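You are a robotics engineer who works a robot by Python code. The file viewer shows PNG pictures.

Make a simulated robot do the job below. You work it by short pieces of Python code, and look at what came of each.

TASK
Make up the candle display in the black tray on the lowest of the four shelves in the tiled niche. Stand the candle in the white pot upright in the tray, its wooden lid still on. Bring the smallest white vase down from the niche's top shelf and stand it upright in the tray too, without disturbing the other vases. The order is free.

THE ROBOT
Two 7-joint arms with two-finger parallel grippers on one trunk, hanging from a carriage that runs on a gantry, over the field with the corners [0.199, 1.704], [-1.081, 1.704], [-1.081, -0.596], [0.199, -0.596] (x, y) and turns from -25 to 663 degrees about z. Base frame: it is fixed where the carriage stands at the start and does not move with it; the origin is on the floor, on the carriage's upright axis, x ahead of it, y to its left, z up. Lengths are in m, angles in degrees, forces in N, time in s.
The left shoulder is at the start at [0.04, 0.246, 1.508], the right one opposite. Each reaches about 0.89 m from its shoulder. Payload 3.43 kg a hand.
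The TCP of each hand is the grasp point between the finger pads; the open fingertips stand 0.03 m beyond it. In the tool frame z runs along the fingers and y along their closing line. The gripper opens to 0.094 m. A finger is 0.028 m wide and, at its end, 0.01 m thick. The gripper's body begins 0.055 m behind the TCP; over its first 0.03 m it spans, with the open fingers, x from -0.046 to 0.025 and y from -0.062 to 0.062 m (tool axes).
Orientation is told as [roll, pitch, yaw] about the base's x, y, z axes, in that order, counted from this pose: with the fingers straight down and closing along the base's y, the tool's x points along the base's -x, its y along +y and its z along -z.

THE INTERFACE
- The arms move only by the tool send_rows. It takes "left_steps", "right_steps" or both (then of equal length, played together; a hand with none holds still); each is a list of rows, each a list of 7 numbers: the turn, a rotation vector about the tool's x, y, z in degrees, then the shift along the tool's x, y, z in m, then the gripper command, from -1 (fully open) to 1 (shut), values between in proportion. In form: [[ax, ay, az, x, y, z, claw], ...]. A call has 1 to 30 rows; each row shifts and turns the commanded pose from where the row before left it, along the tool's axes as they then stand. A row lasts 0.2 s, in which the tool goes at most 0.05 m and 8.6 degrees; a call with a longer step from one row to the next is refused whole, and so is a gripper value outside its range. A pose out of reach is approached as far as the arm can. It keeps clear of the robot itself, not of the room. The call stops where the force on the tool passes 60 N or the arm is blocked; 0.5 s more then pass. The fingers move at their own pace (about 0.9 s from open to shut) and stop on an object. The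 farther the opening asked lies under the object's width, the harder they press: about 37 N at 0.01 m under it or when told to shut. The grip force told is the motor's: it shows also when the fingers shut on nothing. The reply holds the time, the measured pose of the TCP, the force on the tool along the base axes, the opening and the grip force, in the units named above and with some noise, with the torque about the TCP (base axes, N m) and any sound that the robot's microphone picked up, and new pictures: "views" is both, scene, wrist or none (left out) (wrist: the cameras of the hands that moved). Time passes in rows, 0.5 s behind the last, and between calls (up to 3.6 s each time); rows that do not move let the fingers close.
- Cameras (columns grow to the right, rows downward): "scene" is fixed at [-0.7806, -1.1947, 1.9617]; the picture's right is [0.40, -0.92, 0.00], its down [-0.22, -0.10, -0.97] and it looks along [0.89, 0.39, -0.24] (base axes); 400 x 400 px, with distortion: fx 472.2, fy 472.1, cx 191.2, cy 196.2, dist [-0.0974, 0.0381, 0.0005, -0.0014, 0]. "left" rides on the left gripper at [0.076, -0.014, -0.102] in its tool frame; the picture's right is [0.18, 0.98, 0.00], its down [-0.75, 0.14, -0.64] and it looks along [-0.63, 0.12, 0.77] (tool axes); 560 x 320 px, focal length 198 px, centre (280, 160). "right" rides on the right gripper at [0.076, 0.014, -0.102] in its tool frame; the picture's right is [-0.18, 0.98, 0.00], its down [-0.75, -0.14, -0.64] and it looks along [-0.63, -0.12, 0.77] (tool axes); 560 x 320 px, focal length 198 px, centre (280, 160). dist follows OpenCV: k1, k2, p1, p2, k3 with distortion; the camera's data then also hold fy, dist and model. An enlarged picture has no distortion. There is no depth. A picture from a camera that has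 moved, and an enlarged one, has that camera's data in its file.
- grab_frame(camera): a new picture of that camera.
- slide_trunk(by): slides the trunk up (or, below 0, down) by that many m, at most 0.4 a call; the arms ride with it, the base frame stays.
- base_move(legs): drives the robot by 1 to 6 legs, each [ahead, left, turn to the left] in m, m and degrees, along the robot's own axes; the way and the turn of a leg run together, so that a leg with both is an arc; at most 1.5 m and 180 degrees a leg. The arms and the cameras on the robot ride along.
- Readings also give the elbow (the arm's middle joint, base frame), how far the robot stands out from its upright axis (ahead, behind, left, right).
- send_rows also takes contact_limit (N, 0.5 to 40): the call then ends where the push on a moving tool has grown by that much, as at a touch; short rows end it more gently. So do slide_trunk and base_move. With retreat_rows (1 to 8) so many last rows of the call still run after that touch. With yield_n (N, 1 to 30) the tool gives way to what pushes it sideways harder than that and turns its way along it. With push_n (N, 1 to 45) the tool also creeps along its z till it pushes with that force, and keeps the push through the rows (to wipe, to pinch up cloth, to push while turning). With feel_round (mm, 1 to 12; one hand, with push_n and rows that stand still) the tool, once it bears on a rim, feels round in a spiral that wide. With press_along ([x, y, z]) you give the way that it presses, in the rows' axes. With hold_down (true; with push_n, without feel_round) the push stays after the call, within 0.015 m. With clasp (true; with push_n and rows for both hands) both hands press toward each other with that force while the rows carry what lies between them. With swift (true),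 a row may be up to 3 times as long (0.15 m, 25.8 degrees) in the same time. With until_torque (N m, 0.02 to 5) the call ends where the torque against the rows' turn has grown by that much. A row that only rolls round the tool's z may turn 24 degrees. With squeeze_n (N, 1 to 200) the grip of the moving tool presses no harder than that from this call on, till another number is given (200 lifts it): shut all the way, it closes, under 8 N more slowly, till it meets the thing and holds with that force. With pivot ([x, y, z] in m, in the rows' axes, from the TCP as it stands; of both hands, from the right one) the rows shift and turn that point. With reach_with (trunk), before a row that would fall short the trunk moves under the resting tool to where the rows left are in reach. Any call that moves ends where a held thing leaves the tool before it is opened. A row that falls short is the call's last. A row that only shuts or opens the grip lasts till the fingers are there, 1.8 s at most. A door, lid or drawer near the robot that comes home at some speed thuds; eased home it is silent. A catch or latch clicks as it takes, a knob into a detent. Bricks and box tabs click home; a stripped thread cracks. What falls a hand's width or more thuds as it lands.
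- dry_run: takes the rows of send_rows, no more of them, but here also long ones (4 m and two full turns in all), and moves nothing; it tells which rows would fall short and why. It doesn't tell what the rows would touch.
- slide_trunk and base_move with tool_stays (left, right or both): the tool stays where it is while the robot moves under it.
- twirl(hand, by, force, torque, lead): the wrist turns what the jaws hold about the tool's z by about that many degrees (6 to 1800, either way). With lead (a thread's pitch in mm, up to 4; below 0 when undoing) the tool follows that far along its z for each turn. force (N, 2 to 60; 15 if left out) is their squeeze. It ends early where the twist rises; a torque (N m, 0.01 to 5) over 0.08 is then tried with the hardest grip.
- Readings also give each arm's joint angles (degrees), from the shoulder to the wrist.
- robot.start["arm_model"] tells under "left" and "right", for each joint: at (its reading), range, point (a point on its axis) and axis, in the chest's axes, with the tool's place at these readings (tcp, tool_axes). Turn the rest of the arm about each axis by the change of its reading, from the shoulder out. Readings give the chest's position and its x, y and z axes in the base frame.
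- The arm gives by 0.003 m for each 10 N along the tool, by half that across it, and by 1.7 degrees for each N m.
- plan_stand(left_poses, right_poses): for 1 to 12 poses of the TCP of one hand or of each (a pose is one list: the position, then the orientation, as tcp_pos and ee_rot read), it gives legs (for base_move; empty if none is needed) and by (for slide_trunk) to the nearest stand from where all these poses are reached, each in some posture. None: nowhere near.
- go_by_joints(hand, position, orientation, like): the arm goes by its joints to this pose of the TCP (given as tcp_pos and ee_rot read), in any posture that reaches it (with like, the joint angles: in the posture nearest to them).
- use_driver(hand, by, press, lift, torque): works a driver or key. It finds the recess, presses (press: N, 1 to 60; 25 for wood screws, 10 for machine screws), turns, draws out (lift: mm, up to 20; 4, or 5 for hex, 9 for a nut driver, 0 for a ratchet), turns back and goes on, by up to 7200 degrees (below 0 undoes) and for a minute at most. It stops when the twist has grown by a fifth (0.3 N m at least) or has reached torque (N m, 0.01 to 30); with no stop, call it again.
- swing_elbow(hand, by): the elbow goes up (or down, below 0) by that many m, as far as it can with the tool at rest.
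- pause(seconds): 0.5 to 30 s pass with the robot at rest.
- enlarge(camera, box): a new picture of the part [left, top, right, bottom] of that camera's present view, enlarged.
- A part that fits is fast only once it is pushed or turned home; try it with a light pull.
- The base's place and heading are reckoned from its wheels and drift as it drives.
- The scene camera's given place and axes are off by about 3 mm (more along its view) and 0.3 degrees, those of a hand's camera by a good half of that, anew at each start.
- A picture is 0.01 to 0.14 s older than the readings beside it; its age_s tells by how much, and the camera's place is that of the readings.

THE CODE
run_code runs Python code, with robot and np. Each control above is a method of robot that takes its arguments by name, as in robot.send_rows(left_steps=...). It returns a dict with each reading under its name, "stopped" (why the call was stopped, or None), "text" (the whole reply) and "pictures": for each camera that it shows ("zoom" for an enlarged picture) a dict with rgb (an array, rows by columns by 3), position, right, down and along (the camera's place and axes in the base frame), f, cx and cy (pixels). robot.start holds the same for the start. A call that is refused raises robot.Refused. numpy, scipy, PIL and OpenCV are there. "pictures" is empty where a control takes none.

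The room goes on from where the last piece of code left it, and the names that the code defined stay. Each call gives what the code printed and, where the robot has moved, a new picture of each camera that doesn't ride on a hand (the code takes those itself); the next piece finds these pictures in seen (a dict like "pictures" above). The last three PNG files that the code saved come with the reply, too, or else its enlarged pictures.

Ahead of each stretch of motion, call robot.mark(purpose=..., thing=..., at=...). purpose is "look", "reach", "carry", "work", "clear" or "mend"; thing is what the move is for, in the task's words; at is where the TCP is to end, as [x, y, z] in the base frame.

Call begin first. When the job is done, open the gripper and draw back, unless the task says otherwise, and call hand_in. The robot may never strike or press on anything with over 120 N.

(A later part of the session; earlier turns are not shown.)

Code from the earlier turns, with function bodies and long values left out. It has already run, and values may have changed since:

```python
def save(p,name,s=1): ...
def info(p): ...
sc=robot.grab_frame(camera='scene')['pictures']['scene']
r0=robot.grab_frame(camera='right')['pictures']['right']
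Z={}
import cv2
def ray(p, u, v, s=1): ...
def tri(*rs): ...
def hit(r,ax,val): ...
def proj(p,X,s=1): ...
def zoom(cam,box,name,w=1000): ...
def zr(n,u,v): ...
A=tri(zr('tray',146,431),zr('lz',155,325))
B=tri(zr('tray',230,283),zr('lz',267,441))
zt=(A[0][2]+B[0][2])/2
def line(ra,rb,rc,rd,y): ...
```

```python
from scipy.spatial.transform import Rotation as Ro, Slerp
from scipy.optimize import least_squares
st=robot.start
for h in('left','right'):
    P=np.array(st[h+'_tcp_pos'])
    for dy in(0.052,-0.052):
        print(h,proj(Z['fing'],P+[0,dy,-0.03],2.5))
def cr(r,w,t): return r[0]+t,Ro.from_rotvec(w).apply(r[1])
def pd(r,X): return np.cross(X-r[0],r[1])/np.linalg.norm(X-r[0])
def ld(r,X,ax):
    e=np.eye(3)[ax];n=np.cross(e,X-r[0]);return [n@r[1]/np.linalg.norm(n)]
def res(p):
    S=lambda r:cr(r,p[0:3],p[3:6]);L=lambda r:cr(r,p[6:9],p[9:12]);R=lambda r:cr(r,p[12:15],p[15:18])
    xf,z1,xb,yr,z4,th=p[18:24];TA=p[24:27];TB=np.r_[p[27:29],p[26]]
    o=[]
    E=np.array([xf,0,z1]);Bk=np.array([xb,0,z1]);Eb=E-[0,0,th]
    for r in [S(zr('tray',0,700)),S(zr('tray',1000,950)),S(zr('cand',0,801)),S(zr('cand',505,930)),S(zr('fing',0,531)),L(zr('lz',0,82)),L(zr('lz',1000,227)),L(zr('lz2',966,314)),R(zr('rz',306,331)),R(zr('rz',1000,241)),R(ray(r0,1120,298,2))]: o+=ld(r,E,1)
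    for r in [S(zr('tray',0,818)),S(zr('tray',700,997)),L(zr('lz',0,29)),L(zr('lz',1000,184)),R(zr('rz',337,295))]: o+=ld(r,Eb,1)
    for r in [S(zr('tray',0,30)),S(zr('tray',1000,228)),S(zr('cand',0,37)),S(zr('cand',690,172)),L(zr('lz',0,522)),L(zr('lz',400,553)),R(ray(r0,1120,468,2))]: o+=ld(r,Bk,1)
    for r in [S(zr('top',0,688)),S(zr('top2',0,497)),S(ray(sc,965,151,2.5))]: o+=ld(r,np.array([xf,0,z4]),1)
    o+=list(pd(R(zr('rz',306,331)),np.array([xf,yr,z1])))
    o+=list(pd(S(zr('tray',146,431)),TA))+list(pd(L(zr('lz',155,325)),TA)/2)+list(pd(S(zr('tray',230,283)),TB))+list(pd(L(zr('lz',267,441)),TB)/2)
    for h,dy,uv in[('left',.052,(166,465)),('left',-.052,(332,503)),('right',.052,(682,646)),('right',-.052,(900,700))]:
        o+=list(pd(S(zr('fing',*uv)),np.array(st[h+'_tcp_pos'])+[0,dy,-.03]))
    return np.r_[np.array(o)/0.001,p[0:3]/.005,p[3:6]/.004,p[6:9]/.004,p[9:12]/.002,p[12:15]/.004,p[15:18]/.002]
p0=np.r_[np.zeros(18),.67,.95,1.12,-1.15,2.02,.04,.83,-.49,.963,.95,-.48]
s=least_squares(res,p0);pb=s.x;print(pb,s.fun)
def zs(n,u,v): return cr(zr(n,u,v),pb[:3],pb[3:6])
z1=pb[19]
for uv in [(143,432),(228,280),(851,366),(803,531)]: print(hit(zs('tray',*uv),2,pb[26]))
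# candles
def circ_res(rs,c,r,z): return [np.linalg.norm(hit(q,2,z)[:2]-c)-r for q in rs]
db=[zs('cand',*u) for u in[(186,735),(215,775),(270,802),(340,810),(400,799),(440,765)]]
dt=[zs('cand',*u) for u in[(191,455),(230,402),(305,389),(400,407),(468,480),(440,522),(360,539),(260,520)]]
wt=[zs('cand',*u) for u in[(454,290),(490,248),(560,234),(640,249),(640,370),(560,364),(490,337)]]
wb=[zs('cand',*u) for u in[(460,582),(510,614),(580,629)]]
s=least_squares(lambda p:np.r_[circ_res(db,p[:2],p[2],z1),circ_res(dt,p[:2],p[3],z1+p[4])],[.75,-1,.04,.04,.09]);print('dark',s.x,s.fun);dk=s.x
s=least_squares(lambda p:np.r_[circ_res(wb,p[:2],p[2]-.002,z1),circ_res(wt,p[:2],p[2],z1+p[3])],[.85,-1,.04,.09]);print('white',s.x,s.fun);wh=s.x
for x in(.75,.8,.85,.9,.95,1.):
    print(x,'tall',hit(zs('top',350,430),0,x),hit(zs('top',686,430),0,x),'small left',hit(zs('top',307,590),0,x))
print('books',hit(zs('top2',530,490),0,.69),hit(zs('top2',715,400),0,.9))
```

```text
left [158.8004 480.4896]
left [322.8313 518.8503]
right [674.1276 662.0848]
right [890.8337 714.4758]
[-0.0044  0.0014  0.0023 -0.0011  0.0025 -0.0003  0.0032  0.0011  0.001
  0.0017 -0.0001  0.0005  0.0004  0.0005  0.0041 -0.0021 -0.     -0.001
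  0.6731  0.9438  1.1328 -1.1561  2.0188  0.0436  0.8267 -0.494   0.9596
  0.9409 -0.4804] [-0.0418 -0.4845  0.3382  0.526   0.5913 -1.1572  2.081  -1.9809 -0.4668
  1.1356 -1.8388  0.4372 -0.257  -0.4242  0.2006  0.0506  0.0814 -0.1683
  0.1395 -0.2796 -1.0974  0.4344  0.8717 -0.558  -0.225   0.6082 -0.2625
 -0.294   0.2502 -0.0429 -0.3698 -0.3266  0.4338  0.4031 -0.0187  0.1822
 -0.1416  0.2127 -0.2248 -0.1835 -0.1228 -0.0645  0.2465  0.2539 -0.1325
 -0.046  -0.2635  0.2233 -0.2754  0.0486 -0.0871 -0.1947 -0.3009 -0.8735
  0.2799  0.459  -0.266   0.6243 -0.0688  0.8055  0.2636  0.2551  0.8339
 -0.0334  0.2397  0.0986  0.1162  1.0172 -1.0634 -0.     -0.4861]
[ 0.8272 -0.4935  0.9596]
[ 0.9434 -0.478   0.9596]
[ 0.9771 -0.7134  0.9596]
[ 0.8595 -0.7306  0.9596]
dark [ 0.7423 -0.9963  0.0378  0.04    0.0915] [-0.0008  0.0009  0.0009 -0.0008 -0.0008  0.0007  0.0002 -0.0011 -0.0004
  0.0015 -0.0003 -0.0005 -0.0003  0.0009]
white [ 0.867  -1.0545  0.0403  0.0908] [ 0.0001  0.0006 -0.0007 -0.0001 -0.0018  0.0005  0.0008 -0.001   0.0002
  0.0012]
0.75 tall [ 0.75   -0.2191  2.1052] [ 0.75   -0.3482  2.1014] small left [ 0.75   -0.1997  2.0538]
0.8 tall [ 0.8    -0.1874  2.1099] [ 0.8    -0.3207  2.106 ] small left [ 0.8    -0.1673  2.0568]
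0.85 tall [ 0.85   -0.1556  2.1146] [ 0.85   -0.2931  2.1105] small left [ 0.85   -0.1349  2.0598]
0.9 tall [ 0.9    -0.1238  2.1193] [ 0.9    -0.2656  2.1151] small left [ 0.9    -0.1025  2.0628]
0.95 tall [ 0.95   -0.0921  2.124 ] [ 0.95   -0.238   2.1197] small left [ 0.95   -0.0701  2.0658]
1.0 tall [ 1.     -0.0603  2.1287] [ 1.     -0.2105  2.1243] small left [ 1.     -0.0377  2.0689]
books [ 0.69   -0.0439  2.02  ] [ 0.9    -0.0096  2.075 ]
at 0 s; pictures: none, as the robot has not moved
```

```python
AM=robot.start['arm_model']
R0=np.diag([-1.,1,-1])
def rpy2R(r): return Ro.from_euler('xyz',r,degrees=True).as_matrix()@R0
def R2rpy(R): return Ro.from_matrix(R@R0.T).as_euler('xyz',degrees=True)
def rod(a,t):
    K=np.array([[0,-a[2],a[1]],[a[2],0,-a[0]],[-a[1],a[0],0]]);return np.eye(3)+np.sin(t)*K+(1-np.cos(t))*K@K
MM={h:dict(at=np.array(AM[h]['at']),pt=np.array(AM[h]['point']),ax=np.array([np.array(a)/np.linalg.norm(a) for a in AM[h]['axis']]),tcp=np.array(AM[h]['tcp']),R=np.array(AM[h]['tool_axes']).T,rg=np.array(AM[h]['range'])) for h in('left','right')}
def fk(h,q,ch=(0,0,1.5084,0)):
    m=MM[h];R=rod([0,0,1],np.radians(ch[3]));t=np.array(ch[:3],float);pts=[];axs=[]
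    for i in range(7):
        pts.append(R@m['pt'][i]+t);axs.append(R@m['ax'][i])
        Ri=rod(m['ax'][i],np.radians(q[i]-m['at'][i]));t=t+R@(m['pt'][i]-Ri@m['pt'][i]);R=R@Ri
    return R@m['tcp']+t,R@m['R'],np.array(pts),np.array(axs)
def HP(head,pitch,roll=0):
    # fingers along heading, pitched down, camera up at roll 0
    a,b=np.radians([head,pitch]);z=np.array([np.cos(a)*np.cos(b),np.sin(a)*np.cos(b),-np.sin(b)]);x=np.array([np.cos(a)*np.sin(b),np.sin(a)*np.sin(b),np.cos(b)])
    return np.c_[x,np.cross(z,x),z]@rod([0,0,1],np.radians(roll))
def ik(h,P,R,q0,ch,it=100):
    q=np.array(q0,float);rg=MM[h]['rg']
    for k in range(it):
        p,Rc,pts,axs=fk(h,q,ch)
        e=np.r_[P-p,0.3*Ro.from_matrix(R@Rc.T).as_rotvec()]
        if np.linalg.norm(e)<1e-4:break
        J=np.r_[np.cross(axs,p-pts).T,0.3*axs.T]
        for _ in range(3):
            dq=np.degrees(J.T@np.linalg.solve(J@J.T+1e-4*np.eye(6),e))
            bl=((q<=rg[:,0]+1e-6)&(dq<0))|((q>=rg[:,1]-1e-6)&(dq>0))
            if not bl.any():break
            J[:,bl]=0
        dq*=min(1,15/(np.abs(dq).max()+1e-9));q=np.clip(q+dq,rg[:,0],rg[:,1])
    return q,np.linalg.norm(e)
rng=np.random.default_rng(0)
def sols(h,P,R,ch,n=40,show=8):
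    rg=MM[h]['rg'];o=[]
    for i in range(n):
        q,e=ik(h,np.array(P),R,rng.uniform(rg[:,0],rg[:,1]),ch,60)
        if e<1e-3:o.append(q)
    o.sort(key=lambda q:q[2])
    for q in o[::max(1,len(o)//show)]: print('  ',np.round(q),'elbow',fk(h,q,ch)[2][3].round(3),'j5',fk(h,q,ch)[2][4].round(3))
    return o
for h in MM: print(fk(h,np.zeros(7),(0,0,0,0)))
print('L vase');sols('left',[.9,-.14,2.075],HP(-10,0),(.19,-.25,1.62,0))
print('R vase');sols('right',[.9,-.14,2.075],HP(-10,0),(.19,.1,1.62,0))
print('R candle');sols('right',[.867,-1.055,1.0],HP(-70,20),(.19,-.45,1.25,0))
print('R tray');sols('right',[.91,-.665,1.0],HP(-20,20),(.19,-.45,1.25,0))
print('L tray');sols('left',[.895,-.545,1.01],HP(-25,0),(.19,-.45,1.25,0))
print(robot.dry_run(left_steps=[[0,0,0,0.05,0,0,-1]]))
```

```text
(array([ 0.04  ,  0.2461, -0.8899]), array([[-1.    , -0.    , -0.0001],
       [-0.    ,  1.    , -0.0001],
       [ 0.0001, -0.0001, -1.    ]]), array([[ 0.04  ,  0.1732,  0.    ],
       [ 0.04  ,  0.2462,  0.    ],
       [ 0.04  ,  0.2462, -0.1016],
       [ 0.0713,  0.2461, -0.3388],
       [ 0.04  ,  0.2461, -0.6218],
       [ 0.04  ,  0.2461, -0.6999],
       [ 0.04  ,  0.2461, -0.7549]]), array([[ 0.    , -1.    ,  0.    ],
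       [ 1.    ,  0.    , -0.    ],
       [ 0.    ,  0.    ,  1.    ],
       [ 0.    , -1.    ,  0.0001],
       [ 1.    ,  0.0001, -0.    ],
       [ 0.    , -1.    ,  0.0001],
       [ 0.0001,  0.0001,  1.    ]]))
(array([ 0.0399, -0.246 , -0.89  ]), array([[-1.,  0.,  0.],
       [ 0.,  1.,  0.],
       [-0.,  0., -1.]]), array([[ 0.04  , -0.1732,  0.    ],
       [ 0.04  , -0.2462,  0.    ],
       [ 0.04  , -0.2462, -0.1016],
       [ 0.0712, -0.2462, -0.3388],
       [ 0.0399, -0.2462, -0.6219],
       [ 0.0398, -0.2461, -0.7   ],
       [ 0.0398, -0.2461, -0.755 ]]), array([[ 0.    , -1.    ,  0.    ],
       [-1.    ,  0.    ,  0.0001],
       [-0.0001,  0.    , -1.    ],
       [-0.0001, -1.    , -0.0001],
       [-1.    , -0.    ,  0.    ],
       [-0.0001, -1.    , -0.0001],
       [ 0.    ,  0.    , -1.    ]]))
L vase
   [ 144.    5. -114.   34.  -40.    7.  -53.] elbow [ 0.438 -0.002  1.889] j5 [ 0.635 -0.101  2.069]
   [132.   5. -63.  27. -49. -24. -94.] elbow [0.474 0.    1.857] j5 [ 0.648 -0.064  2.073]
   [ 125.    5.  -41.   30.  -46.  -39. -110.] elbow [0.494 0.004 1.834] j5 [ 0.661 -0.051  2.058]
   [ 110.   -9.   -1.   44.   -5.  -64. -172.] elbow [ 0.534 -0.055  1.764] j5 [ 0.681 -0.091  2.005]
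   [ 110.   -9.   -1.   44.   -5.  -64. -172.] elbow [ 0.534 -0.055  1.764] j5 [ 0.681 -0.091  2.005]
   [111. -14.   7.  44.  13. -63. 166.] elbow [ 0.526 -0.083  1.767] j5 [ 0.675 -0.117  2.007]
   [114. -18.  15.  41.  25. -60. 151.] elbow [ 0.515 -0.101  1.778] j5 [ 0.668 -0.133  2.016]
   [148. -20. 130.  35.  40.   8.  56.] elbow [ 0.421 -0.097  1.886] j5 [ 0.638 -0.085  2.069]
   [151. -18. 144.  38.  33.  13.  44.] elbow [ 0.41  -0.091  1.895] j5 [ 0.64  -0.082  2.062]
R vase
   [ 153.    4. -147.   41.  -37.   11.  -31.] elbow [ 0.408 -0.155  1.91 ] j5 [ 0.639 -0.086  2.062]
   [ 146.    9. -121.   34.  -49.   -2.  -52.] elbow [ 0.431 -0.171  1.893] j5 [ 0.636 -0.095  2.077]
   [138.  12. -87.  31. -53. -24. -77.] elbow [ 0.455 -0.186  1.872] j5 [ 0.637 -0.125  2.082]
   [ 118.   12.  -34.   42.  -34.  -61. -124.] elbow [ 0.514 -0.2    1.8  ] j5 [ 0.666 -0.156  2.037]
   [110.  -2. -10.  46.  20. -66. 172.] elbow [ 0.539 -0.131  1.762] j5 [ 0.684 -0.092  2.004]
   [114.  -9.   4.  40.  39. -57. 146.] elbow [ 0.524 -0.093  1.782] j5 [ 0.677 -0.064  2.021]
   [118. -14.  19.  35.  48. -46. 130.] elbow [ 0.507 -0.073  1.804] j5 [ 0.667 -0.055  2.038]
   [122. -16.  30.  33.  51. -39. 121.] elbow [ 0.496 -0.066  1.817] j5 [ 0.66  -0.056  2.05 ]
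   [133. -20.  68.  32.  52. -12.  95.] elbow [ 0.464 -0.059  1.851] j5 [ 0.64  -0.078  2.074]
R candle
   [  92.   33. -128.   46.  -62.  -44.   -0.] elbow [ 0.529 -0.858  1.24 ] j5 [ 0.794 -0.855  1.135]
   [ 65.  48. -72.  60. -21. -77. -63.] elbow [ 0.461 -0.927  1.154] j5 [ 0.74  -0.906  1.103]
   [  55.   45.  -61.   60.   16.  -78. -100.] elbow [ 0.45  -0.918  1.115] j5 [ 0.728 -0.894  1.058]
   [  50.   37.  -50.   54.   44.  -71. -132.] elbow [ 0.462 -0.881  1.083] j5 [ 0.741 -0.867  1.027]
   [  48.   30.  -39.   50.   55.  -62. -149.] elbow [ 0.472 -0.85   1.067] j5 [ 0.754 -0.848  1.022]
   [  48.   19.  -15.   46.   62.  -42. -170.] elbow [ 0.49  -0.797  1.055] j5 [ 0.773 -0.822  1.036]
   [ 50.   8.  10.  47.  60. -22. 172.] elbow [ 0.505 -0.75   1.057] j5 [ 0.783 -0.813  1.063]
   [ 56.  -3.  40.  52.  49.  -1. 150.] elbow [ 0.523 -0.697  1.078] j5 [ 0.781 -0.818  1.091]
   [ 79. -13. 100.  61.   6.  19. 101.] elbow [ 0.559 -0.647  1.178] j5 [ 0.759 -0.832  1.095]
   [ 95.  -2. 146.  57. -33.  12.  61.] elbow [ 0.57  -0.704  1.252] j5 [ 0.767 -0.822  1.084]
R tray
   [ 108.    8. -146.   82.  -47.  -46.    9.] elbow [ 0.56  -0.727  1.328] j5 [ 0.715 -0.585  1.136]
   [  96.   24. -122.   83.  -42.  -60.  -20.] elbow [ 0.55  -0.81   1.267] j5 [ 0.72  -0.62   1.138]
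   [ 76.  35. -95.  86. -15. -69. -67.] elbow [ 0.516 -0.863  1.174] j5 [ 0.704 -0.662  1.102]
   [ 65.  35. -84.  87.   6. -70. -93.] elbow [ 0.499 -0.865  1.128] j5 [ 0.692 -0.664  1.07 ]
   [  43.   23.  -56.   83.   41.  -61. -147.] elbow [ 0.462 -0.806  1.027] j5 [ 0.678 -0.62   1.024]
   [ 29.  -1. -22.  83.  46. -41. 172.] elbow [ 0.421 -0.677  0.969] j5 [ 0.676 -0.572  1.037]
   [ 29.  -1. -22.  83.  46. -41. 172.] elbow [ 0.42  -0.677  0.969] j5 [ 0.676 -0.572  1.037]
   [ 29.  -4. -18.  83.  45. -39. 168.] elbow [ 0.417 -0.661  0.968] j5 [ 0.677 -0.569  1.04 ]
   [ 28. -23.   4.  84.  37. -27. 147.] elbow [ 0.403 -0.566  0.987] j5 [ 0.678 -0.56   1.06 ]
L tray
   [  94.   -5. -147.   69.   24.  -52.  -53.] elbow [ 0.567 -0.251  1.25 ] j5 [ 0.7   -0.4    1.047]
   [  72.    8. -110.   68.   33.  -35. -100.] elbow [ 0.55  -0.184  1.135] j5 [ 0.684 -0.398  1.002]
   [  48.    6.  -70.   69.   25.  -20. -137.] elbow [ 0.49  -0.195  1.03 ] j5 [ 0.664 -0.417  0.991]
   [  40.    2.  -56.   70.   20.  -16. -150.] elbow [ 0.463 -0.218  1.002] j5 [ 0.659 -0.423  0.992]
   [  31.   -8.  -35.   71.    9.  -12. -170.] elbow [ 0.421 -0.267  0.976] j5 [ 0.655 -0.43   0.994]
   [ 25. -18. -18.  71.  -1. -11. 172.] elbow [ 0.392 -0.32   0.975] j5 [ 0.652 -0.434  0.996]
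   [ 25. -19. -17.  71.  -1. -11. 171.] elbow [ 0.391 -0.322  0.975] j5 [ 0.652 -0.434  0.996]
   [ 24. -23. -11.  71.  -5. -11. 165.] elbow [ 0.383 -0.342  0.979] j5 [ 0.652 -0.436  0.996]
   [ 24. -23. -11.  71.  -5. -11. 165.] elbow [ 0.383 -0.342  0.979] j5 [ 0.652 -0.436  0.996]
{'stopped': None, 'text': "left hand would fall short: row 1 (row 1: the arm would meet the robot's body; short by 0.014 m and 0.0 degrees; another posture of the arm reaches the last pose; with reach_with the robot looks for a place from which the rows are in reach)", 'left hand would fall short': "row 1 (row 1: the arm would meet the robot's body; short by 0.014 m and 0.0 degrees; another posture of the arm reaches the last pose; with reach_with the robot looks for a place from which the rows are in reach)", 'pictures': {}}
at 0 s; pictures: scene
```

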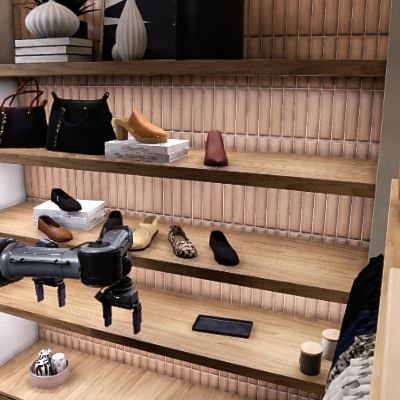

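```python
S=dict(robot.start)
def upd(r):
    for k,v in r.items():
        if k not in('pictures','text'): S[k]=v
    return r
def pose(h): return np.array(S[h+'_tcp_pos']),rpy2R(S[h+'_ee_rot'])
def chest():
    a=np.array(S['chest axes']);return tuple(S['chest position'])+(np.degrees(np.arctan2(a[0][1],a[0][0])),)
def Q(h): return np.array(S[h+'_joint angles'])
def torows(P,R,path,g):
    rows=[]
    for i,(p,r) in enumerate(path):
        rows.append([float(x) for x in np.r_[np.degrees(Ro.from_matrix(R.T@r).as_rotvec()),R.T@(p-P),g[i] if hasattr(g,'__len__') else g]]);P,R=p,r
    return rows
def chk(rows):
    a=np.array(rows);print(len(a),'rows; max turn',np.linalg.norm(a[:,:3],axis=1).max().round(2),'max shift',np.linalg.norm(a[:,3:6],axis=1).max().round(4))
def track(h,path,q=None,ch=None,ev=3):
    q=Q(h) if q is None else q;ch=chest() if ch is None else ch
    for i,(p,r) in enumerate(path):
        q,e=ik(h,p,r,q,ch)
        if i%ev==0 or i==len(path)-1:
            f=fk(h,q,ch);print(i,p.round(3),q.round(),round(e,4),'el',f[2][3].round(3),'j5',f[2][4].round(3))
    return q
def bez(pts,t):
    pts=[np.array(p,float) for p in pts]
    while len(pts)>1: pts=[a*(1-t)+b*t for a,b in zip(pts,pts[1:])]
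    return pts[0]
P,R=pose('left')
for sg in(1,-1):
    path=[(bez([P,[.58,.1,1.45],[.42,.13,2.0]],t),HP(-5*t,90*(1-t),sg*180*(1-t))) for t in np.linspace(0,1,27)[1:]]
    rows=torows(P,R,path,-1);chk(rows);track('left',path);print(robot.dry_run(left_steps=rows)['text'])
```

```text
26 rows; max turn 7.74 max shift 0.0437
0 [ 0.512 -0.031  1.175] [  31.  -10.  -38.   85.   23. -114.   24.] 0.0 el [0.231 0.167 1.238] j5 [ 0.435 -0.01   1.329]
3 [ 0.524 -0.001  1.249] [  29.  -10.  -29.   97.   -2. -115.   59.] 0.0064 el [0.227 0.172 1.234] j5 [0.429 0.037 1.382]
6 [0.529 0.026 1.331] [  31.   -8.  -26.  108.   -9. -115.   82.] 0.0203 el [0.236 0.184 1.237] j5 [0.414 0.073 1.43 ]
9 [0.529 0.051 1.418] [  36.   -6.  -24.  116.   -9. -115.  100.] 0.0328 el [0.259 0.199 1.252] j5 [0.398 0.1   1.481]
12 [0.522 0.072 1.513] [  43.   -5.  -21.  120.   -9. -115.  117.] 0.0438 el [0.29  0.204 1.281] j5 [0.384 0.122 1.537]
15 [0.509 0.09  1.614] [  53.   -6.  -17.  122.   -9. -115.  134.] 0.0512 el [0.326 0.201 1.33 ] j5 [0.371 0.138 1.604]
18 [0.489 0.106 1.722] [  67.   -8.  -13.  118.   -9. -115.  152.] 0.051 el [0.36  0.193 1.405] j5 [0.356 0.148 1.686]
21 [0.464 0.118 1.837] [  84.  -10.   -9.  110.   -9. -115.  169.] 0.0369 el [0.375 0.185 1.507] j5 [0.328 0.154 1.786]
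24 [0.432 0.128 1.958] [ 107.   -3.  -17.   96.   19. -115.  172.] 0.0049 el [0.355 0.222 1.635] j5 [0.275 0.14  1.897]
25 [0.42 0.13 2.  ] [ 114.   -2.  -19.   89.   28. -113.  172.] 0.0 el [0.338 0.226 1.671] j5 [0.26  0.134 1.929]
left hand would fall short: row 4, 5, 6, 7, 8, 10, 12, 14, 26 (row 4: joint 6 at its end (1 is at the shoulder); short by 0.029 m and 7.0 degrees; another posture of the arm reaches the last pose; with reach_with the robot looks for a place from which the rows are in reach)
26 rows; max turn 7.91 max shift 0.0437
0 [ 0.512 -0.031  1.175] [  30.  -11.  -35.   85.   17. -114.   14.] 0.0 el [0.226 0.163 1.236] j5 [ 0.436 -0.006  1.329]
3 [ 0.524 -0.001  1.249] [  30.   -9.  -31.   97.    2. -115.    2.] 0.0064 el [0.23  0.177 1.234] j5 [0.428 0.035 1.382]
6 [0.529 0.026 1.331] [  34.   -3.  -33.  108.    7. -115.  -23.] 0.0205 el [0.25  0.211 1.243] j5 [0.409 0.065 1.427]
9 [0.529 0.051 1.418] [  39.    0.  -31.  116.    7. -115.  -46.] 0.033 el [0.273 0.231 1.261] j5 [0.394 0.093 1.478]
12 [0.522 0.072 1.513] [  46.    2.  -28.  120.    7. -115.  -69.] 0.044 el [0.302 0.241 1.291] j5 [0.381 0.115 1.535]
15 [0.509 0.09  1.614] [  56.    1.  -24.  122.    7. -115.  -94.] 0.0515 el [0.335 0.24  1.34 ] j5 [0.369 0.131 1.601]
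18 [0.489 0.106 1.722] [  69.   -1.  -20.  118.    7. -115. -118.] 0.0512 el [0.366 0.23  1.413] j5 [0.354 0.14  1.683]
21 [0.464 0.118 1.837] [  86.   -4.  -16.  110.    7. -115. -143.] 0.0371 el [0.379 0.216 1.513] j5 [0.326 0.145 1.784]
24 [0.432 0.128 1.958] [ 105.   -8.   -8.   96.    0. -115. -163.] 0.002 el [0.354 0.195 1.628] j5 [0.274 0.153 1.898]
25 [0.42 0.13 2.  ] [ 111.   -9.   -6.   91.   -3. -112. -169.] 0.0 el [0.341 0.192 1.658] j5 [0.261 0.158 1.929]
left hand would fall short: row 1, 2, 3, 4, 5, 6, 7, 8, 9, 10, 11, 12, 13, 14, 15, 16, 17, 18, 19, 20, 21, 22, 23, 24, 25, 26 (row 1: the arm would meet the robot's body; short by 0.024 m and 7.0 degrees; another posture of the arm reaches the last pose; with reach_with the robot looks for a place from which the rows are in reach)
at 0 s; pictures: scene
```

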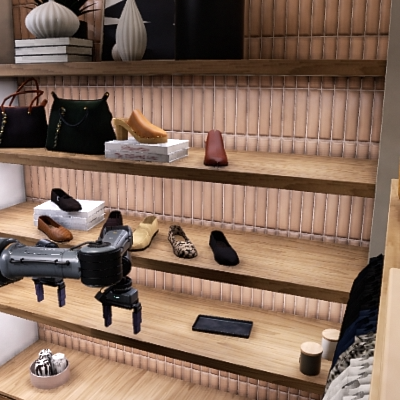

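```python
Pg=np.array([.52,.02,2.0]);Rg=HP(-20,0)
o=sols('left',Pg,Rg,chest(),n=60,show=14)
qg,e=ik('left',Pg,Rg,[140,5,-90,45,-45,-25,-80],chest());print(qg,e)
q0=Q('left')
for t in np.linspace(0,1,9): print(fk('left',q0*(1-t)+qg*t,chest())[0])
def resample(poses,ds=0.047,da=8.2):
    c=[0]
    for (p,r),(p2,r2) in zip(poses,poses[1:]): c.append(c[-1]+max(np.linalg.norm(p2-p)/ds,np.degrees(Ro.from_matrix(r.T@r2).magnitude())/da,1e-9))
    n=int(np.ceil(c[-1]));u=np.linspace(0,c[-1],n+1)[1:]
    sl=Slerp(c,Ro.from_matrix(np.array([r for p,r in poses])));ps=np.array([p for p,r in poses])
    return [(np.array([np.interp(x,c,ps[:,k]) for k in range(3)]),sl(x).as_matrix()) for x in u]
for qm in ([70,70,-110,150,0,-70,-50],[80,60,-110,130,0,-40,-60],[60,90,-90,150,0,-80,-60]):
    ps=[fk('left',bez([q0,qm,qg],t),chest())[:2] for t in np.linspace(0,1,100)]
    path=resample(ps);rows=torows(P,R,path,-1);chk(rows);track('left',path)
    if len(rows)<=30:print(robot.dry_run(left_steps=rows)['text'])
```

```text
[ 169.   13. -118.   69.  -40.   11.  -29.] elbow [0.117 0.294 1.836] j5 [0.267 0.105 1.987]
   [ 169.   13. -118.   69.  -41.   11.  -29.] elbow [0.117 0.294 1.836] j5 [0.267 0.105 1.988]
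   [ 168.   13. -115.   69.  -43.    9.  -31.] elbow [0.123 0.296 1.834] j5 [0.267 0.105 1.989]
   [ 161.   15. -102.   66.  -52.    3.  -40.] elbow [0.155 0.305 1.823] j5 [0.267 0.109 1.997]
   [ 161.   15. -101.   66.  -52.    3.  -40.] elbow [0.156 0.305 1.823] j5 [0.267 0.11  1.997]
   [140.  12. -57.  58. -72. -27. -64.] elbow [0.245 0.289 1.777] j5 [0.287 0.139 2.015]
   [137.  10. -50.  57. -74. -32. -68.] elbow [0.256 0.281 1.769] j5 [0.292 0.144 2.016]
   [130.   4. -30.  55. -78. -50. -78.] elbow [0.284 0.252 1.746] j5 [0.314 0.157 2.012]
   [112. -23.  -3.  70.  38. -90. 153.] elbow [0.318 0.114 1.653] j5 [0.329 0.052 1.93 ]
   [112. -23.  -3.  69.  42. -90. 149.] elbow [0.316 0.112 1.656] j5 [0.327 0.048 1.933]
   [112. -23.  -3.  69.  42. -90. 149.] elbow [0.316 0.112 1.656] j5 [0.327 0.048 1.933]
   [111. -22.  -3.  70.  35. -90. 156.] elbow [0.32  0.116 1.65 ] j5 [0.331 0.055 1.929]
   [110. -22.  -2.  72.  25. -91. 165.] elbow [0.324 0.119 1.645] j5 [0.335 0.065 1.925]
   [110. -22.  -2.  72.  25. -91. 165.] elbow [0.325 0.119 1.645] j5 [0.335 0.065 1.925]
   [110. -21.  -2.  72.  19. -91. 169.] elbow [0.326 0.121 1.643] j5 [0.337 0.071 1.923]
   [110. -21.  -2.  72.  19. -91. 170.] elbow [0.326 0.121 1.643] j5 [0.338 0.072 1.923]
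   [109. -21.  -1.  73.  16. -91. 172.] elbow [0.327 0.122 1.642] j5 [0.339 0.074 1.923]
   [109. -21.  -1.  73.  16. -91. 172.] elbow [0.327 0.122 1.642] j5 [0.339 0.074 1.923]
   [ 109.  -21.    2.   73.   -3.  -91. -172.] elbow [0.33  0.128 1.64 ] j5 [0.346 0.095 1.923]
   [ 109.  -21.    2.   73.   -3.  -91. -172.] elbow [0.33  0.128 1.64 ] j5 [0.347 0.095 1.923]
[145.3539  13.9083 -69.7525  60.4088 -67.9407 -17.3614 -58.0082] 5.707707591291911e-05
[ 0.5073 -0.0412  1.1514]
[ 0.6157 -0.0413  1.2562]
[ 0.6894 -0.0509  1.3864]
[ 0.7241 -0.065   1.5227]
[ 0.7249 -0.0763  1.65  ]
[ 0.7005 -0.0771  1.7611]
[ 0.6577 -0.0617  1.8556]
[ 0.598  -0.0285  1.9353]
[0.52 0.02 2.  ]
33 rows; max turn 8.08 max shift 0.0463
0 [ 0.523 -0.029  1.165] [  31.  -10.  -38.   83.   18. -111.   17.] 0.0 el [0.232 0.17  1.238] j5 [ 0.439 -0.008  1.32 ]
3 [0.561 0.001 1.21 ] [  36.   -1.  -45.   91.   10. -105.   11.] 0.0 el [0.256 0.22  1.247] j5 [0.434 0.02  1.344]
6 [0.584 0.019 1.255] [  41.    8.  -52.   98.    3. -100.    6.] 0.0 el [0.278 0.27  1.267] j5 [0.427 0.048 1.364]
9 [0.598 0.031 1.297] [ 48.  17. -59. 103.  -5. -93.   0.] 0.0 el [0.299 0.318 1.299] j5 [0.422 0.076 1.384]
12 [0.61  0.04  1.337] [ 58.  25. -67. 108. -12. -86.  -5.] 0.0 el [0.317 0.362 1.349] j5 [0.422 0.104 1.41 ]
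15 [0.623 0.048 1.381] [ 72.  31. -78. 110. -18. -77. -12.] 0.0 el [0.332 0.396 1.419] j5 [0.428 0.13  1.446]
18 [0.646 0.056 1.442] [ 88.  35. -89. 110. -19. -66. -24.] 0.0 el [0.334 0.417 1.497] j5 [0.441 0.153 1.498]
21 [0.677 0.065 1.548] [101.  36. -90. 104. -26. -53. -39.] 0.0 el [0.327 0.42  1.566] j5 [0.459 0.17  1.591]
24 [0.686 0.068 1.687] [114.  33. -86.  94. -38. -41. -49.] 0.0 el [0.315 0.403 1.632] j5 [0.455 0.171 1.717]
27 [0.656 0.062 1.822] [126.  27. -81.  83. -49. -31. -54.] 0.0 el [0.293 0.373 1.697] j5 [0.416 0.161 1.841]
30 [0.586 0.042 1.939] [138.  20. -75.  70. -60. -22. -56.] 0.0 el [0.255 0.333 1.758] j5 [0.342 0.143 1.951]
32 [0.52 0.02 2.  ] [146.  14. -72.  61. -67. -16. -57.] 0.0 el [0.218 0.3   1.793] j5 [0.277 0.127 2.012]
33 rows; max turn 8.19 max shift 0.0469
0 [ 0.526 -0.033  1.165] [  31.  -10.  -38.   82.   18. -110.   16.] 0.0 el [0.233 0.166 1.24 ] j5 [ 0.44  -0.012  1.32 ]
3 [ 0.575 -0.015  1.21 ] [  37.   -3.  -44.   87.   11. -102.   11.] 0.0 el [0.26  0.207 1.252] j5 [0.443 0.01  1.344]
6 [ 0.611 -0.006  1.26 ] [ 43.   5. -51.  92.   4. -94.   6.] 0.0 el [0.287 0.25  1.274] j5 [0.445 0.031 1.366]
9 [ 0.635 -0.003  1.309] [ 51.  12. -59.  96.  -2. -85.   0.] 0.0 el [0.313 0.293 1.311] j5 [0.448 0.054 1.389]
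12 [ 0.651 -0.003  1.356] [ 62.  20. -69.  99.  -7. -76.  -6.] 0.0 el [0.336 0.333 1.365] j5 [0.453 0.078 1.417]
15 [ 0.663 -0.001  1.402] [ 75.  26. -80. 100.  -9. -66. -15.] 0.0 el [0.349 0.364 1.43 ] j5 [0.46  0.103 1.45 ]
18 [0.677 0.005 1.457] [ 87.  30. -88. 101. -11. -55. -28.] 0.0 el [0.35  0.386 1.492] j5 [0.472 0.129 1.496]
21 [0.695 0.02  1.545] [ 99.  32. -89.  97. -20. -43. -42.] 0.0 el [0.341 0.398 1.555] j5 [0.484 0.153 1.582]
24 [0.697 0.037 1.683] [113.  30. -86.  89. -34. -33. -51.] 0.0 el [0.323 0.39  1.631] j5 [0.473 0.163 1.716]
27 [0.662 0.043 1.819] [126.  26. -82.  80. -47. -25. -55.] 0.0 el [0.295 0.365 1.699] j5 [0.426 0.157 1.842]
30 [0.588 0.035 1.938] [139.  20. -77.  69. -58. -19. -56.] 0.0 el [0.252 0.331 1.761] j5 [0.346 0.141 1.952]
32 [0.52 0.02 2.  ] [147.  15. -74.  61. -66. -14. -56.] 0.0 el [0.213 0.302 1.796] j5 [0.276 0.126 2.011]
32 rows; max turn 7.95 max shift 0.0455
0 [ 0.526 -0.015  1.161] [  31.   -9.  -37.   83.   17. -111.   16.] 0.0 el [0.232 0.177 1.236] j5 [0.442 0.002 1.316]
3 [0.569 0.052 1.198] [  35.    4.  -42.   92.    9. -106.    9.] 0.0 el [0.252 0.246 1.243] j5 [0.445 0.058 1.334]
6 [0.599 0.103 1.244] [  39.   15.  -47.   99.    1. -101.    2.] 0.0 el [0.268 0.311 1.265] j5 [0.444 0.107 1.356]
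9 [0.62  0.142 1.295] [ 46.  25. -52. 105.  -7. -95.  -5.] 0.0 el [0.281 0.369 1.302] j5 [0.443 0.15  1.385]
12 [0.638 0.169 1.351] [ 55.  35. -59. 109. -16. -88. -12.] 0.0 el [0.29  0.419 1.355] j5 [0.443 0.189 1.423]
15 [0.657 0.187 1.417] [ 71.  43. -70. 110. -22. -78. -19.] 0.0 el [0.296 0.455 1.43 ] j5 [0.447 0.218 1.476]
18 [0.681 0.192 1.508] [ 89.  47. -82. 108. -23. -66. -33.] 0.0 el [0.295 0.471 1.509] j5 [0.456 0.24  1.545]
21 [0.7   0.178 1.639] [102.  44. -80. 100. -31. -52. -48.] 0.0 el [0.298 0.459 1.571] j5 [0.464 0.244 1.656]
24 [0.687 0.147 1.771] [114.  37. -75.  90. -43. -41. -55.] 0.0 el [0.3   0.426 1.634] j5 [0.445 0.227 1.778]
27 [0.636 0.102 1.889] [126.  28. -70.  77. -55. -32. -59.] 0.0 el [0.287 0.377 1.702] j5 [0.394 0.195 1.894]
30 [0.553 0.042 1.979] [139.  17. -66.  64. -66. -24. -61.] 0.0 el [0.25  0.317 1.767] j5 [0.313 0.15  1.989]
31 [0.52 0.02 2.  ] [143.  13. -65.  60. -70. -21. -61.] 0.0 el [0.232 0.295 1.785] j5 [0.281 0.133 2.014]
at 0 s; pictures: none, as the robot has not moved
```

```python
HANDPTS=np.array([[0,.06,.03],[0,-.06,.03],[-.046,.062,-.055],[-.046,-.062,-.055],[.025,.062,-.055],[.025,-.062,-.055],[.105,.035,-.09],[.105,-.035,-.09],[.105,0,-.135],[-.05,0,-.2],[.05,0,-.2]])
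def optpath(h,q0,qg,ch,pen,n=16):
    rg=MM[h]['rg']
    def f(x):
        c=[q0,x[:7],x[7:],qg];o=[];pr=None
        for t in np.linspace(0,1,n):
            q=bez(c,t);F=fk(h,q,ch)
            o+=list(np.maximum(0,q-(rg[:,1]-5))*.02)+list(np.maximum(0,(rg[:,0]+5)-q)*.02)+list(pen(F,q,t))
            if pr is not None: o+=list((F[0]-pr[0])*2)+list(Ro.from_matrix(pr[1].T@F[1]).as_rotvec()*.6)+list((q-qp)*.004)
            pr=F;qp=q
        return np.array(o)
    s=least_squares(f,np.r_[q0+(qg-q0)/3,q0+(qg-q0)*2/3],max_nfev=40)
    c=[q0,s.x[:7],s.x[7:],qg]
    return c,[fk(h,bez(c,t),ch)[:2] for t in np.linspace(0,1,100)]
Pg=np.array([.55,.0,1.99]);Rg=HP(-20,0)
qg,e=ik('left',Pg,Rg,[145,10,-85,55,-55,-10,-55],chest());print(qg,e)
def pen(F,q,t):
    hp=F[0]+HANDPTS@F[1].T
    return np.r_[np.maximum(0,hp[:,0]-.59)*10,max(0,(-13+min(1,t*4)*18)-q[1])*.03]
c,ps=optpath('left',q0,qg,chest(),pen)
for t in np.linspace(0,1,9):print(bez(c,t).round())
path=resample(ps);rows=torows(P,R,path,-1);chk(rows);track('left',path)
print(max((p+HANDPTS@r.T)[:,0].max() for p,r in path))
if len(rows)<=30:print(robot.dry_run(left_steps=rows)['text'])
```

```text
[148.6833  11.6587 -83.2541  58.2802 -59.4092  -9.8642 -53.2508] 3.003835990898864e-05
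[  30.  -13.  -35.   80.   20. -113.   18.]
[  36.   -3.  -50.   95.    5. -111.   18.]
[  47.    4.  -57.  106.  -12. -108.   18.]
[  61.   10.  -60.  112.  -28. -103.   15.]
[ 78.  14. -60. 114. -43. -95.  10.]
[ 95.  16. -60. 110. -55. -82.   1.]
[114.  16. -62. 100. -62. -64. -12.]
[132.  15. -69.  83. -64. -40. -29.]
[149.  12. -83.  58. -59. -10. -53.]
27 rows; max turn 8.1 max shift 0.0464
0 [ 0.509 -0.042  1.168] [  31.  -10.  -40.   83.   18. -113.   18.] 0.0 el [0.23  0.165 1.238] j5 [ 0.429 -0.021  1.322]
3 [ 0.515 -0.044  1.222] [  37.   -4.  -51.   93.   11. -112.   16.] 0.0 el [0.256 0.201 1.25 ] j5 [ 0.401 -0.02   1.355]
6 [ 0.525 -0.042  1.29 ] [  45.    3.  -59.  102.    3. -110.   13.] 0.0 el [0.292 0.238 1.28 ] j5 [ 0.382 -0.007  1.394]
9 [ 0.538 -0.037  1.375] [  56.    9.  -65.  110.   -5. -106.    9.] 0.0 el [0.33  0.272 1.332] j5 [0.374 0.014 1.443]
12 [ 0.549 -0.033  1.476] [  70.   14.  -68.  114.  -14. -100.    4.] 0.0 el [0.359 0.301 1.402] j5 [0.373 0.037 1.506]
15 [ 0.552 -0.033  1.589] [ 83.  18. -67. 116. -23. -92.  -5.] 0.0 el [0.37  0.322 1.479] j5 [0.37  0.057 1.583]
18 [ 0.546 -0.036  1.704] [ 92.  18. -61. 112. -33. -82. -21.] 0.0 el [0.37  0.324 1.537] j5 [0.364 0.073 1.672]
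21 [ 0.541 -0.04   1.812] [ 98.  10. -44. 101. -53. -73. -41.] 0.0001 el [0.371 0.283 1.577] j5 [0.355 0.083 1.78 ]
24 [ 0.545 -0.033  1.909] [113.   2. -34.  77. -72. -62. -59.] 0.0 el [0.341 0.243 1.666] j5 [0.347 0.097 1.911]
26 [0.55 0.   1.99] [128.   2. -34.  53. -71. -48. -83.] 0.0 el [0.291 0.243 1.738] j5 [0.342 0.137 1.998]
0.5986988578133665
every row is in reach
at 0 s; pictures: scene
```

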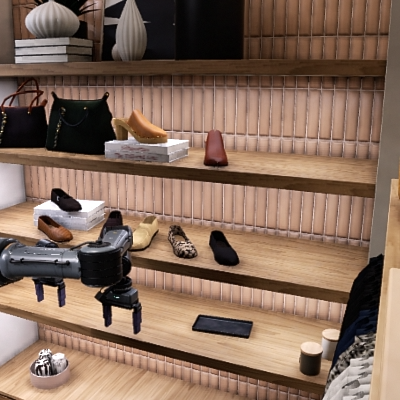

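```python
def show(r,h=None):
    upd(r);print('stopped:',r['stopped'])
    for k in r:
        if k in('pictures','text','stopped'):continue
        if h and (k.startswith('left') or k.startswith('right')) and not k.startswith(h):continue
        print(' ',k,r[k])
robot.mark(purpose='reach',thing='smallest white vase',at=[.55,0,2.11])
upd(robot.slide_trunk(by=0.12))
r=robot.send_rows(left_steps=rows);show(r)
def grab(cam,name,s=2):
    p=robot.grab_frame(camera=cam)['pictures'][cam];p['s']=s;Z[name]=p;save(p,name+'.png',s);return p
grab('left','l1');zoom('left',[170,0,390,126],'l1z');zoom('scene',[0,0,200,200],'s1')
```

```text
stopped: None
  clock 4.7
  left_tcp_pos [0.5396, -0.0361, 1.5111]
  left_ee_rot [60.6, -20.2, -72.2]
  left_contact_force [-0.4, 0.6, -0.6]
  left_ft_torque [-0.03, 0.02, 0.01]
  left_gripper_width 0.0944
  left_grasp_force 0.1
  left_joint angles [50.1, 2.8, -50.7, 108.9, -41.5, -107.8, 27.3]
  left_elbow [0.3114, 0.2358, 1.4243]
  left hand out of reach, approached as far as the arm can row 11 (row 11: the arm would meet the robot's body; short by 0.017 m and 4.0 degrees)
  right_tcp_pos [0.3388, -0.4683, 1.3533]
  right_ee_rot [0.0, 0.0, 0.0]
  right_contact_force [0.3, -0.4, 0.0]
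  right_ft_torque [0.0, 0.02, 0.0]
  right_gripper_width 0.0939
  right_grasp_force 0.1
  right_joint angles [-16.1, 95.3, 10.9, 119.5, -82.9, 1.9, 120.9]
  right_elbow [0.0803, -0.5799, 1.6546]
  left joints allow a turn about the tool's z of [0.0, -200.0]
  trunk travel left (down, up) [-0.781, 0.0]
  robot x, y, heading [-0.0012, 0.0015, 0.1]
  stands out [0.591, 0.094, 0.319, 0.655]
  chest position [-0.0007, -0.0006, 1.6278]
  chest axes [[1.0, 0.0, 0.0], [0.0, 1.0, 0.0], [0.0, 0.0, 1.0]]
l1z (320, 560, 3) 1.7857142857142858
s1 (400, 400, 3) 2.5
at 5 s; pictures: scene, l1.png, l1z.png, s1.png
```

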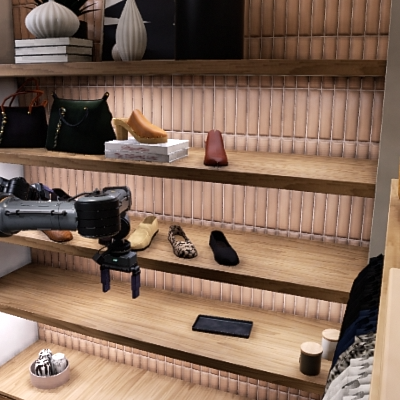

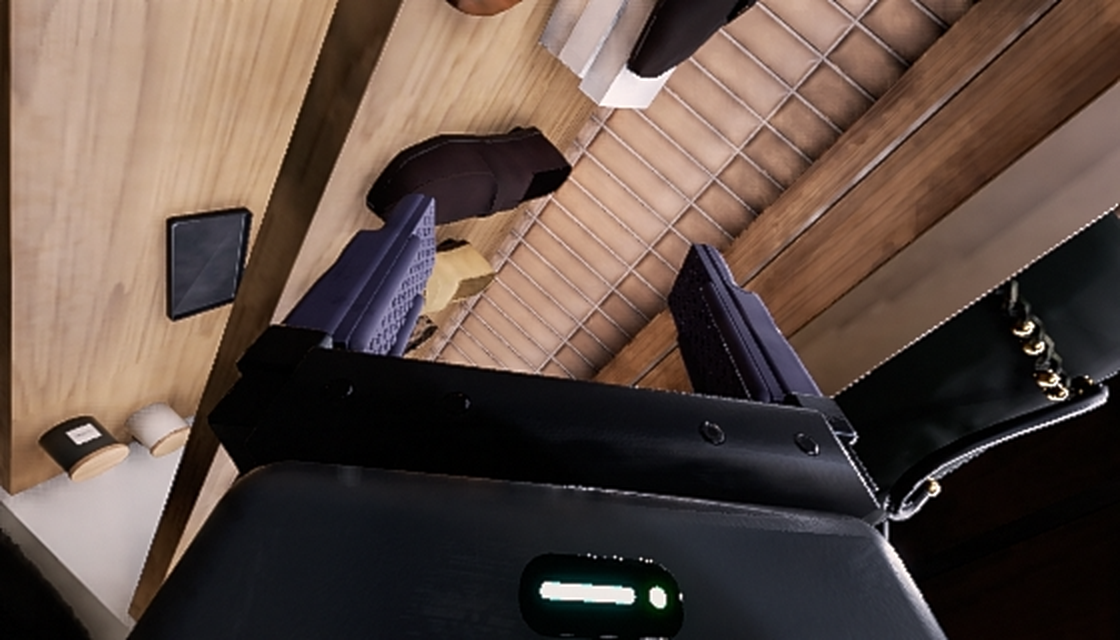

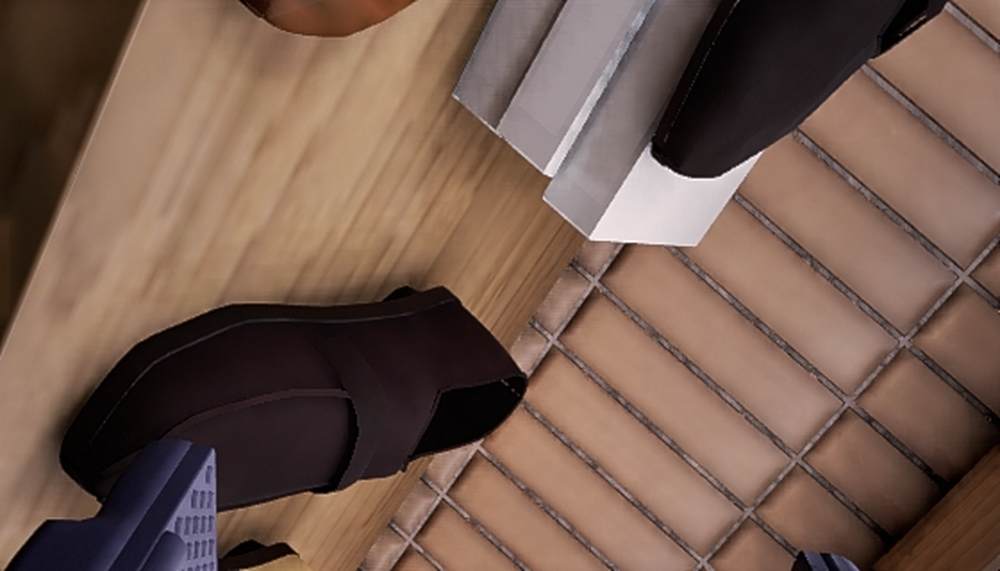

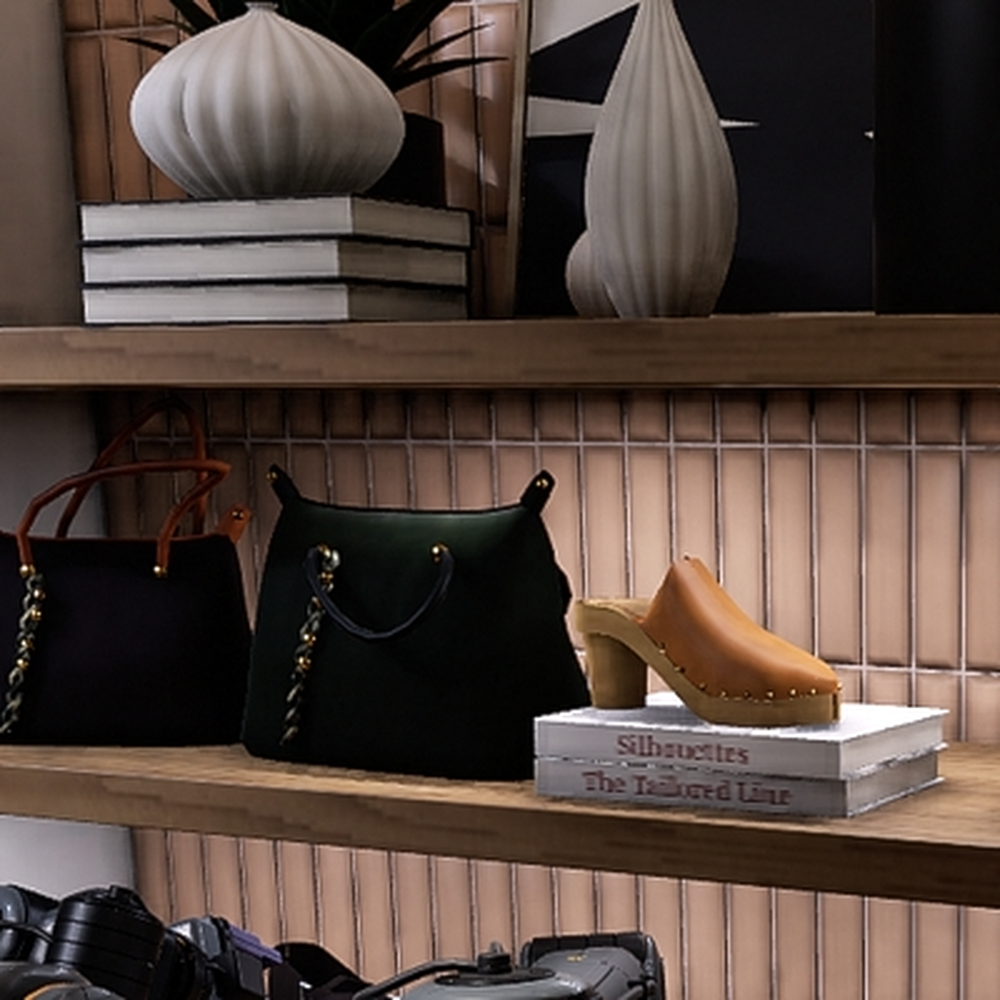

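```python
zoom('left',[0,180,130,260],'lc');zoom('left',[50,90,170,170],'lt')
P,R=pose('left');q0=Q('left');print(fk('left',q0,chest())[0]-P,Ro.from_matrix(fk('left',q0,chest())[1].T@R).magnitude())
Pg=np.array([.55,0,2.11])
for t in np.linspace(0,1,9):
    F=fk('left',q0*(1-t)+qg*t,chest());print(F[0],(F[0]+HANDPTS@F[1].T)[:,0].max())
def pen(F,q,t):
    hp=F[0]+HANDPTS@F[1].T
    return np.r_[np.maximum(0,hp[:,0]-.60)*10,max(0,(2+min(1,t*4)*8)-q[1])*.03,max(0,(-108+min(1,t*4)*18)-q[5])*.03]
c,ps=optpath('left',q0,qg,chest(),pen)
for t in np.linspace(0,1,9):print(bez(c,t).round())
path=resample(ps);rows=torows(P,R,path,-1);chk(rows);track('left',path)
print(max((p+HANDPTS@r.T)[:,0].max() for p,r in path))
print(robot.dry_run(left_steps=rows)['text'])
```

```text
lc (320, 560, 3) 1.7857142857142858
lt (320, 560, 3) 1.7857142857142858
[-0.0008 -0.0004  0.0011] 0.0032093344369570837
[ 0.5388 -0.0365  1.5122] 0.5876170999602426
[ 0.578  -0.0694  1.5672] 0.6261850167852334
[ 0.6097 -0.0922  1.626 ] 0.6517837155107395
[ 0.6342 -0.1034  1.6901] 0.6676319783940368
[ 0.65   -0.1024  1.7614] 0.6827851295729468
[ 0.6537 -0.0898  1.841 ] 0.693190955758958
[ 0.6409 -0.0671  1.9279] 0.685072517363526
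[ 0.6072 -0.0365  2.0191] 0.6542690262328406
[ 0.5493 -0.0005  2.1094] 0.5979988593255555
[  50.    3.  -51.  109.  -42. -108.   27.]
[ 59.   7. -50. 111. -51. -99.  22.]
[ 70.  11. -51. 112. -58. -90.  16.]
[ 83.  15. -53. 112. -63. -79.  10.]
[ 97.  18. -56. 108. -65. -68.   3.]
[111.  19. -61. 102. -66. -55.  -7.]
[125.  19. -67.  91. -65. -42. -19.]
[138.  17. -74.  77. -63. -26. -34.]
[149.  12. -83.  58. -59. -10. -53.]
16 rows; max turn 8.16 max shift 0.0448
0 [ 0.546 -0.036  1.538] [  53.    5.  -51.  110.  -45. -104.   25.] 0.0 el [0.324 0.248 1.441] j5 [0.387 0.029 1.611]
3 [ 0.561 -0.035  1.631] [ 66.  10. -51. 112. -54. -93.  17.] 0.0 el [0.356 0.279 1.508] j5 [0.388 0.055 1.68 ]
6 [ 0.563 -0.034  1.737] [ 82.  15. -53. 112. -61. -80.   8.] 0.0 el [0.373 0.307 1.602] j5 [0.378 0.076 1.769]
9 [ 0.557 -0.032  1.853] [ 99.  16. -52. 105. -67. -65.  -8.] 0.0001 el [0.364 0.317 1.698] j5 [0.359 0.092 1.873]
12 [ 0.55  -0.024  1.979] [117.  14. -51.  87. -71. -49. -33.] 0.0 el [0.33  0.302 1.796] j5 [0.337 0.102 1.999]
15 [ 0.549 -0.     2.109] [136.   8. -54.  54. -69. -31. -70.] 0.0 el [0.262 0.266 1.884] j5 [0.321 0.123 2.123]
0.600695569259681
every row is in reach
at 5 s; pictures: scene, lc.png, lt.png
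```

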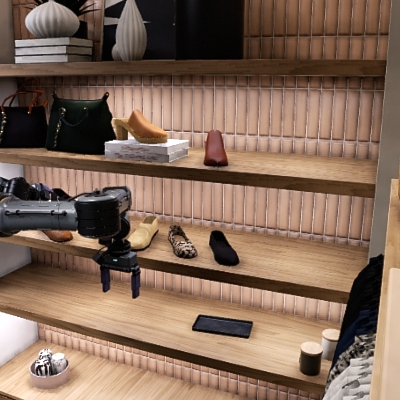

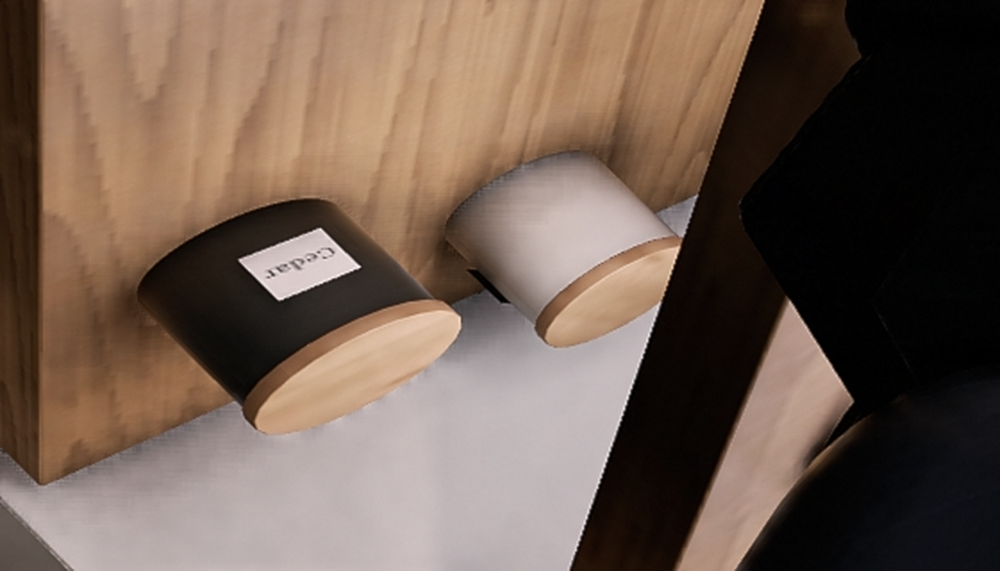

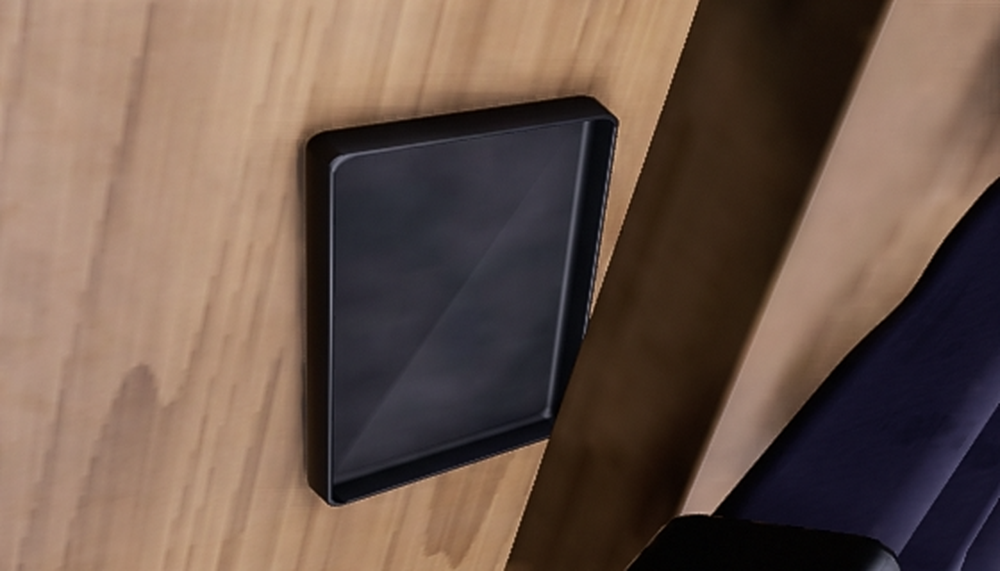

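```python
print(tri(zs('tray',146,431),zr('lt',333,160)),tri(zs('tray',230,283),zr('lt',617,117)),tri(zs('tray',800,529),zr('lt',332,504)),hit(zr('lc',42,485),2,z1))
robot.mark(purpose='reach',thing='smallest white vase',at=[.55,0,2.11])
r=robot.send_rows(left_steps=rows);show(r,'left')
grab('left','l1');zoom('left',[170,0,390,126],'l1z');zoom('scene',[0,0,200,200],'s1')
```

```text
(array([ 0.8232, -0.4973,  0.9646]), [0.0016, 0.0016]) (array([ 0.9386, -0.4821,  0.964 ]), [0.0024, 0.0024]) (array([ 0.8573, -0.7308,  0.9632]), [0.0015, 0.0015]) [ 0.6744 -1.1629  0.9438]
stopped: None
  clock 8.3
  left_tcp_pos [0.5519, 0.0, 2.1095]
  left_ee_rot [16.8, 89.7, 176.5]
  left_contact_force [-0.2, -0.3, 0.2]
  left_ft_torque [0.02, 0.0, -0.01]
  left_gripper_width 0.0944
  left_grasp_force 0.1
  left_joint angles [136.2, 7.8, -54.5, 53.6, -68.5, -30.2, -70.1]
  left_elbow [0.2605, 0.2655, 1.8824]
  left joints allow a turn about the tool's z of [150.0, -360.0]
  trunk travel left (down, up) [-0.781, 0.0]
  robot x, y, heading [-0.0012, 0.0015, 0.1]
  stands out [0.599, 0.094, 0.351, 0.655]
  chest position [-0.0007, -0.0006, 1.6282]
  chest axes [[1.0, 0.0, 0.0], [0.0, 1.0, 0.0], [0.0, 0.0, 1.0]]
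l1z (320, 560, 3) 1.7857142857142858
s1 (400, 400, 3) 2.5
at 8 s; pictures: scene, l1.png, l1z.png, s1.png
```

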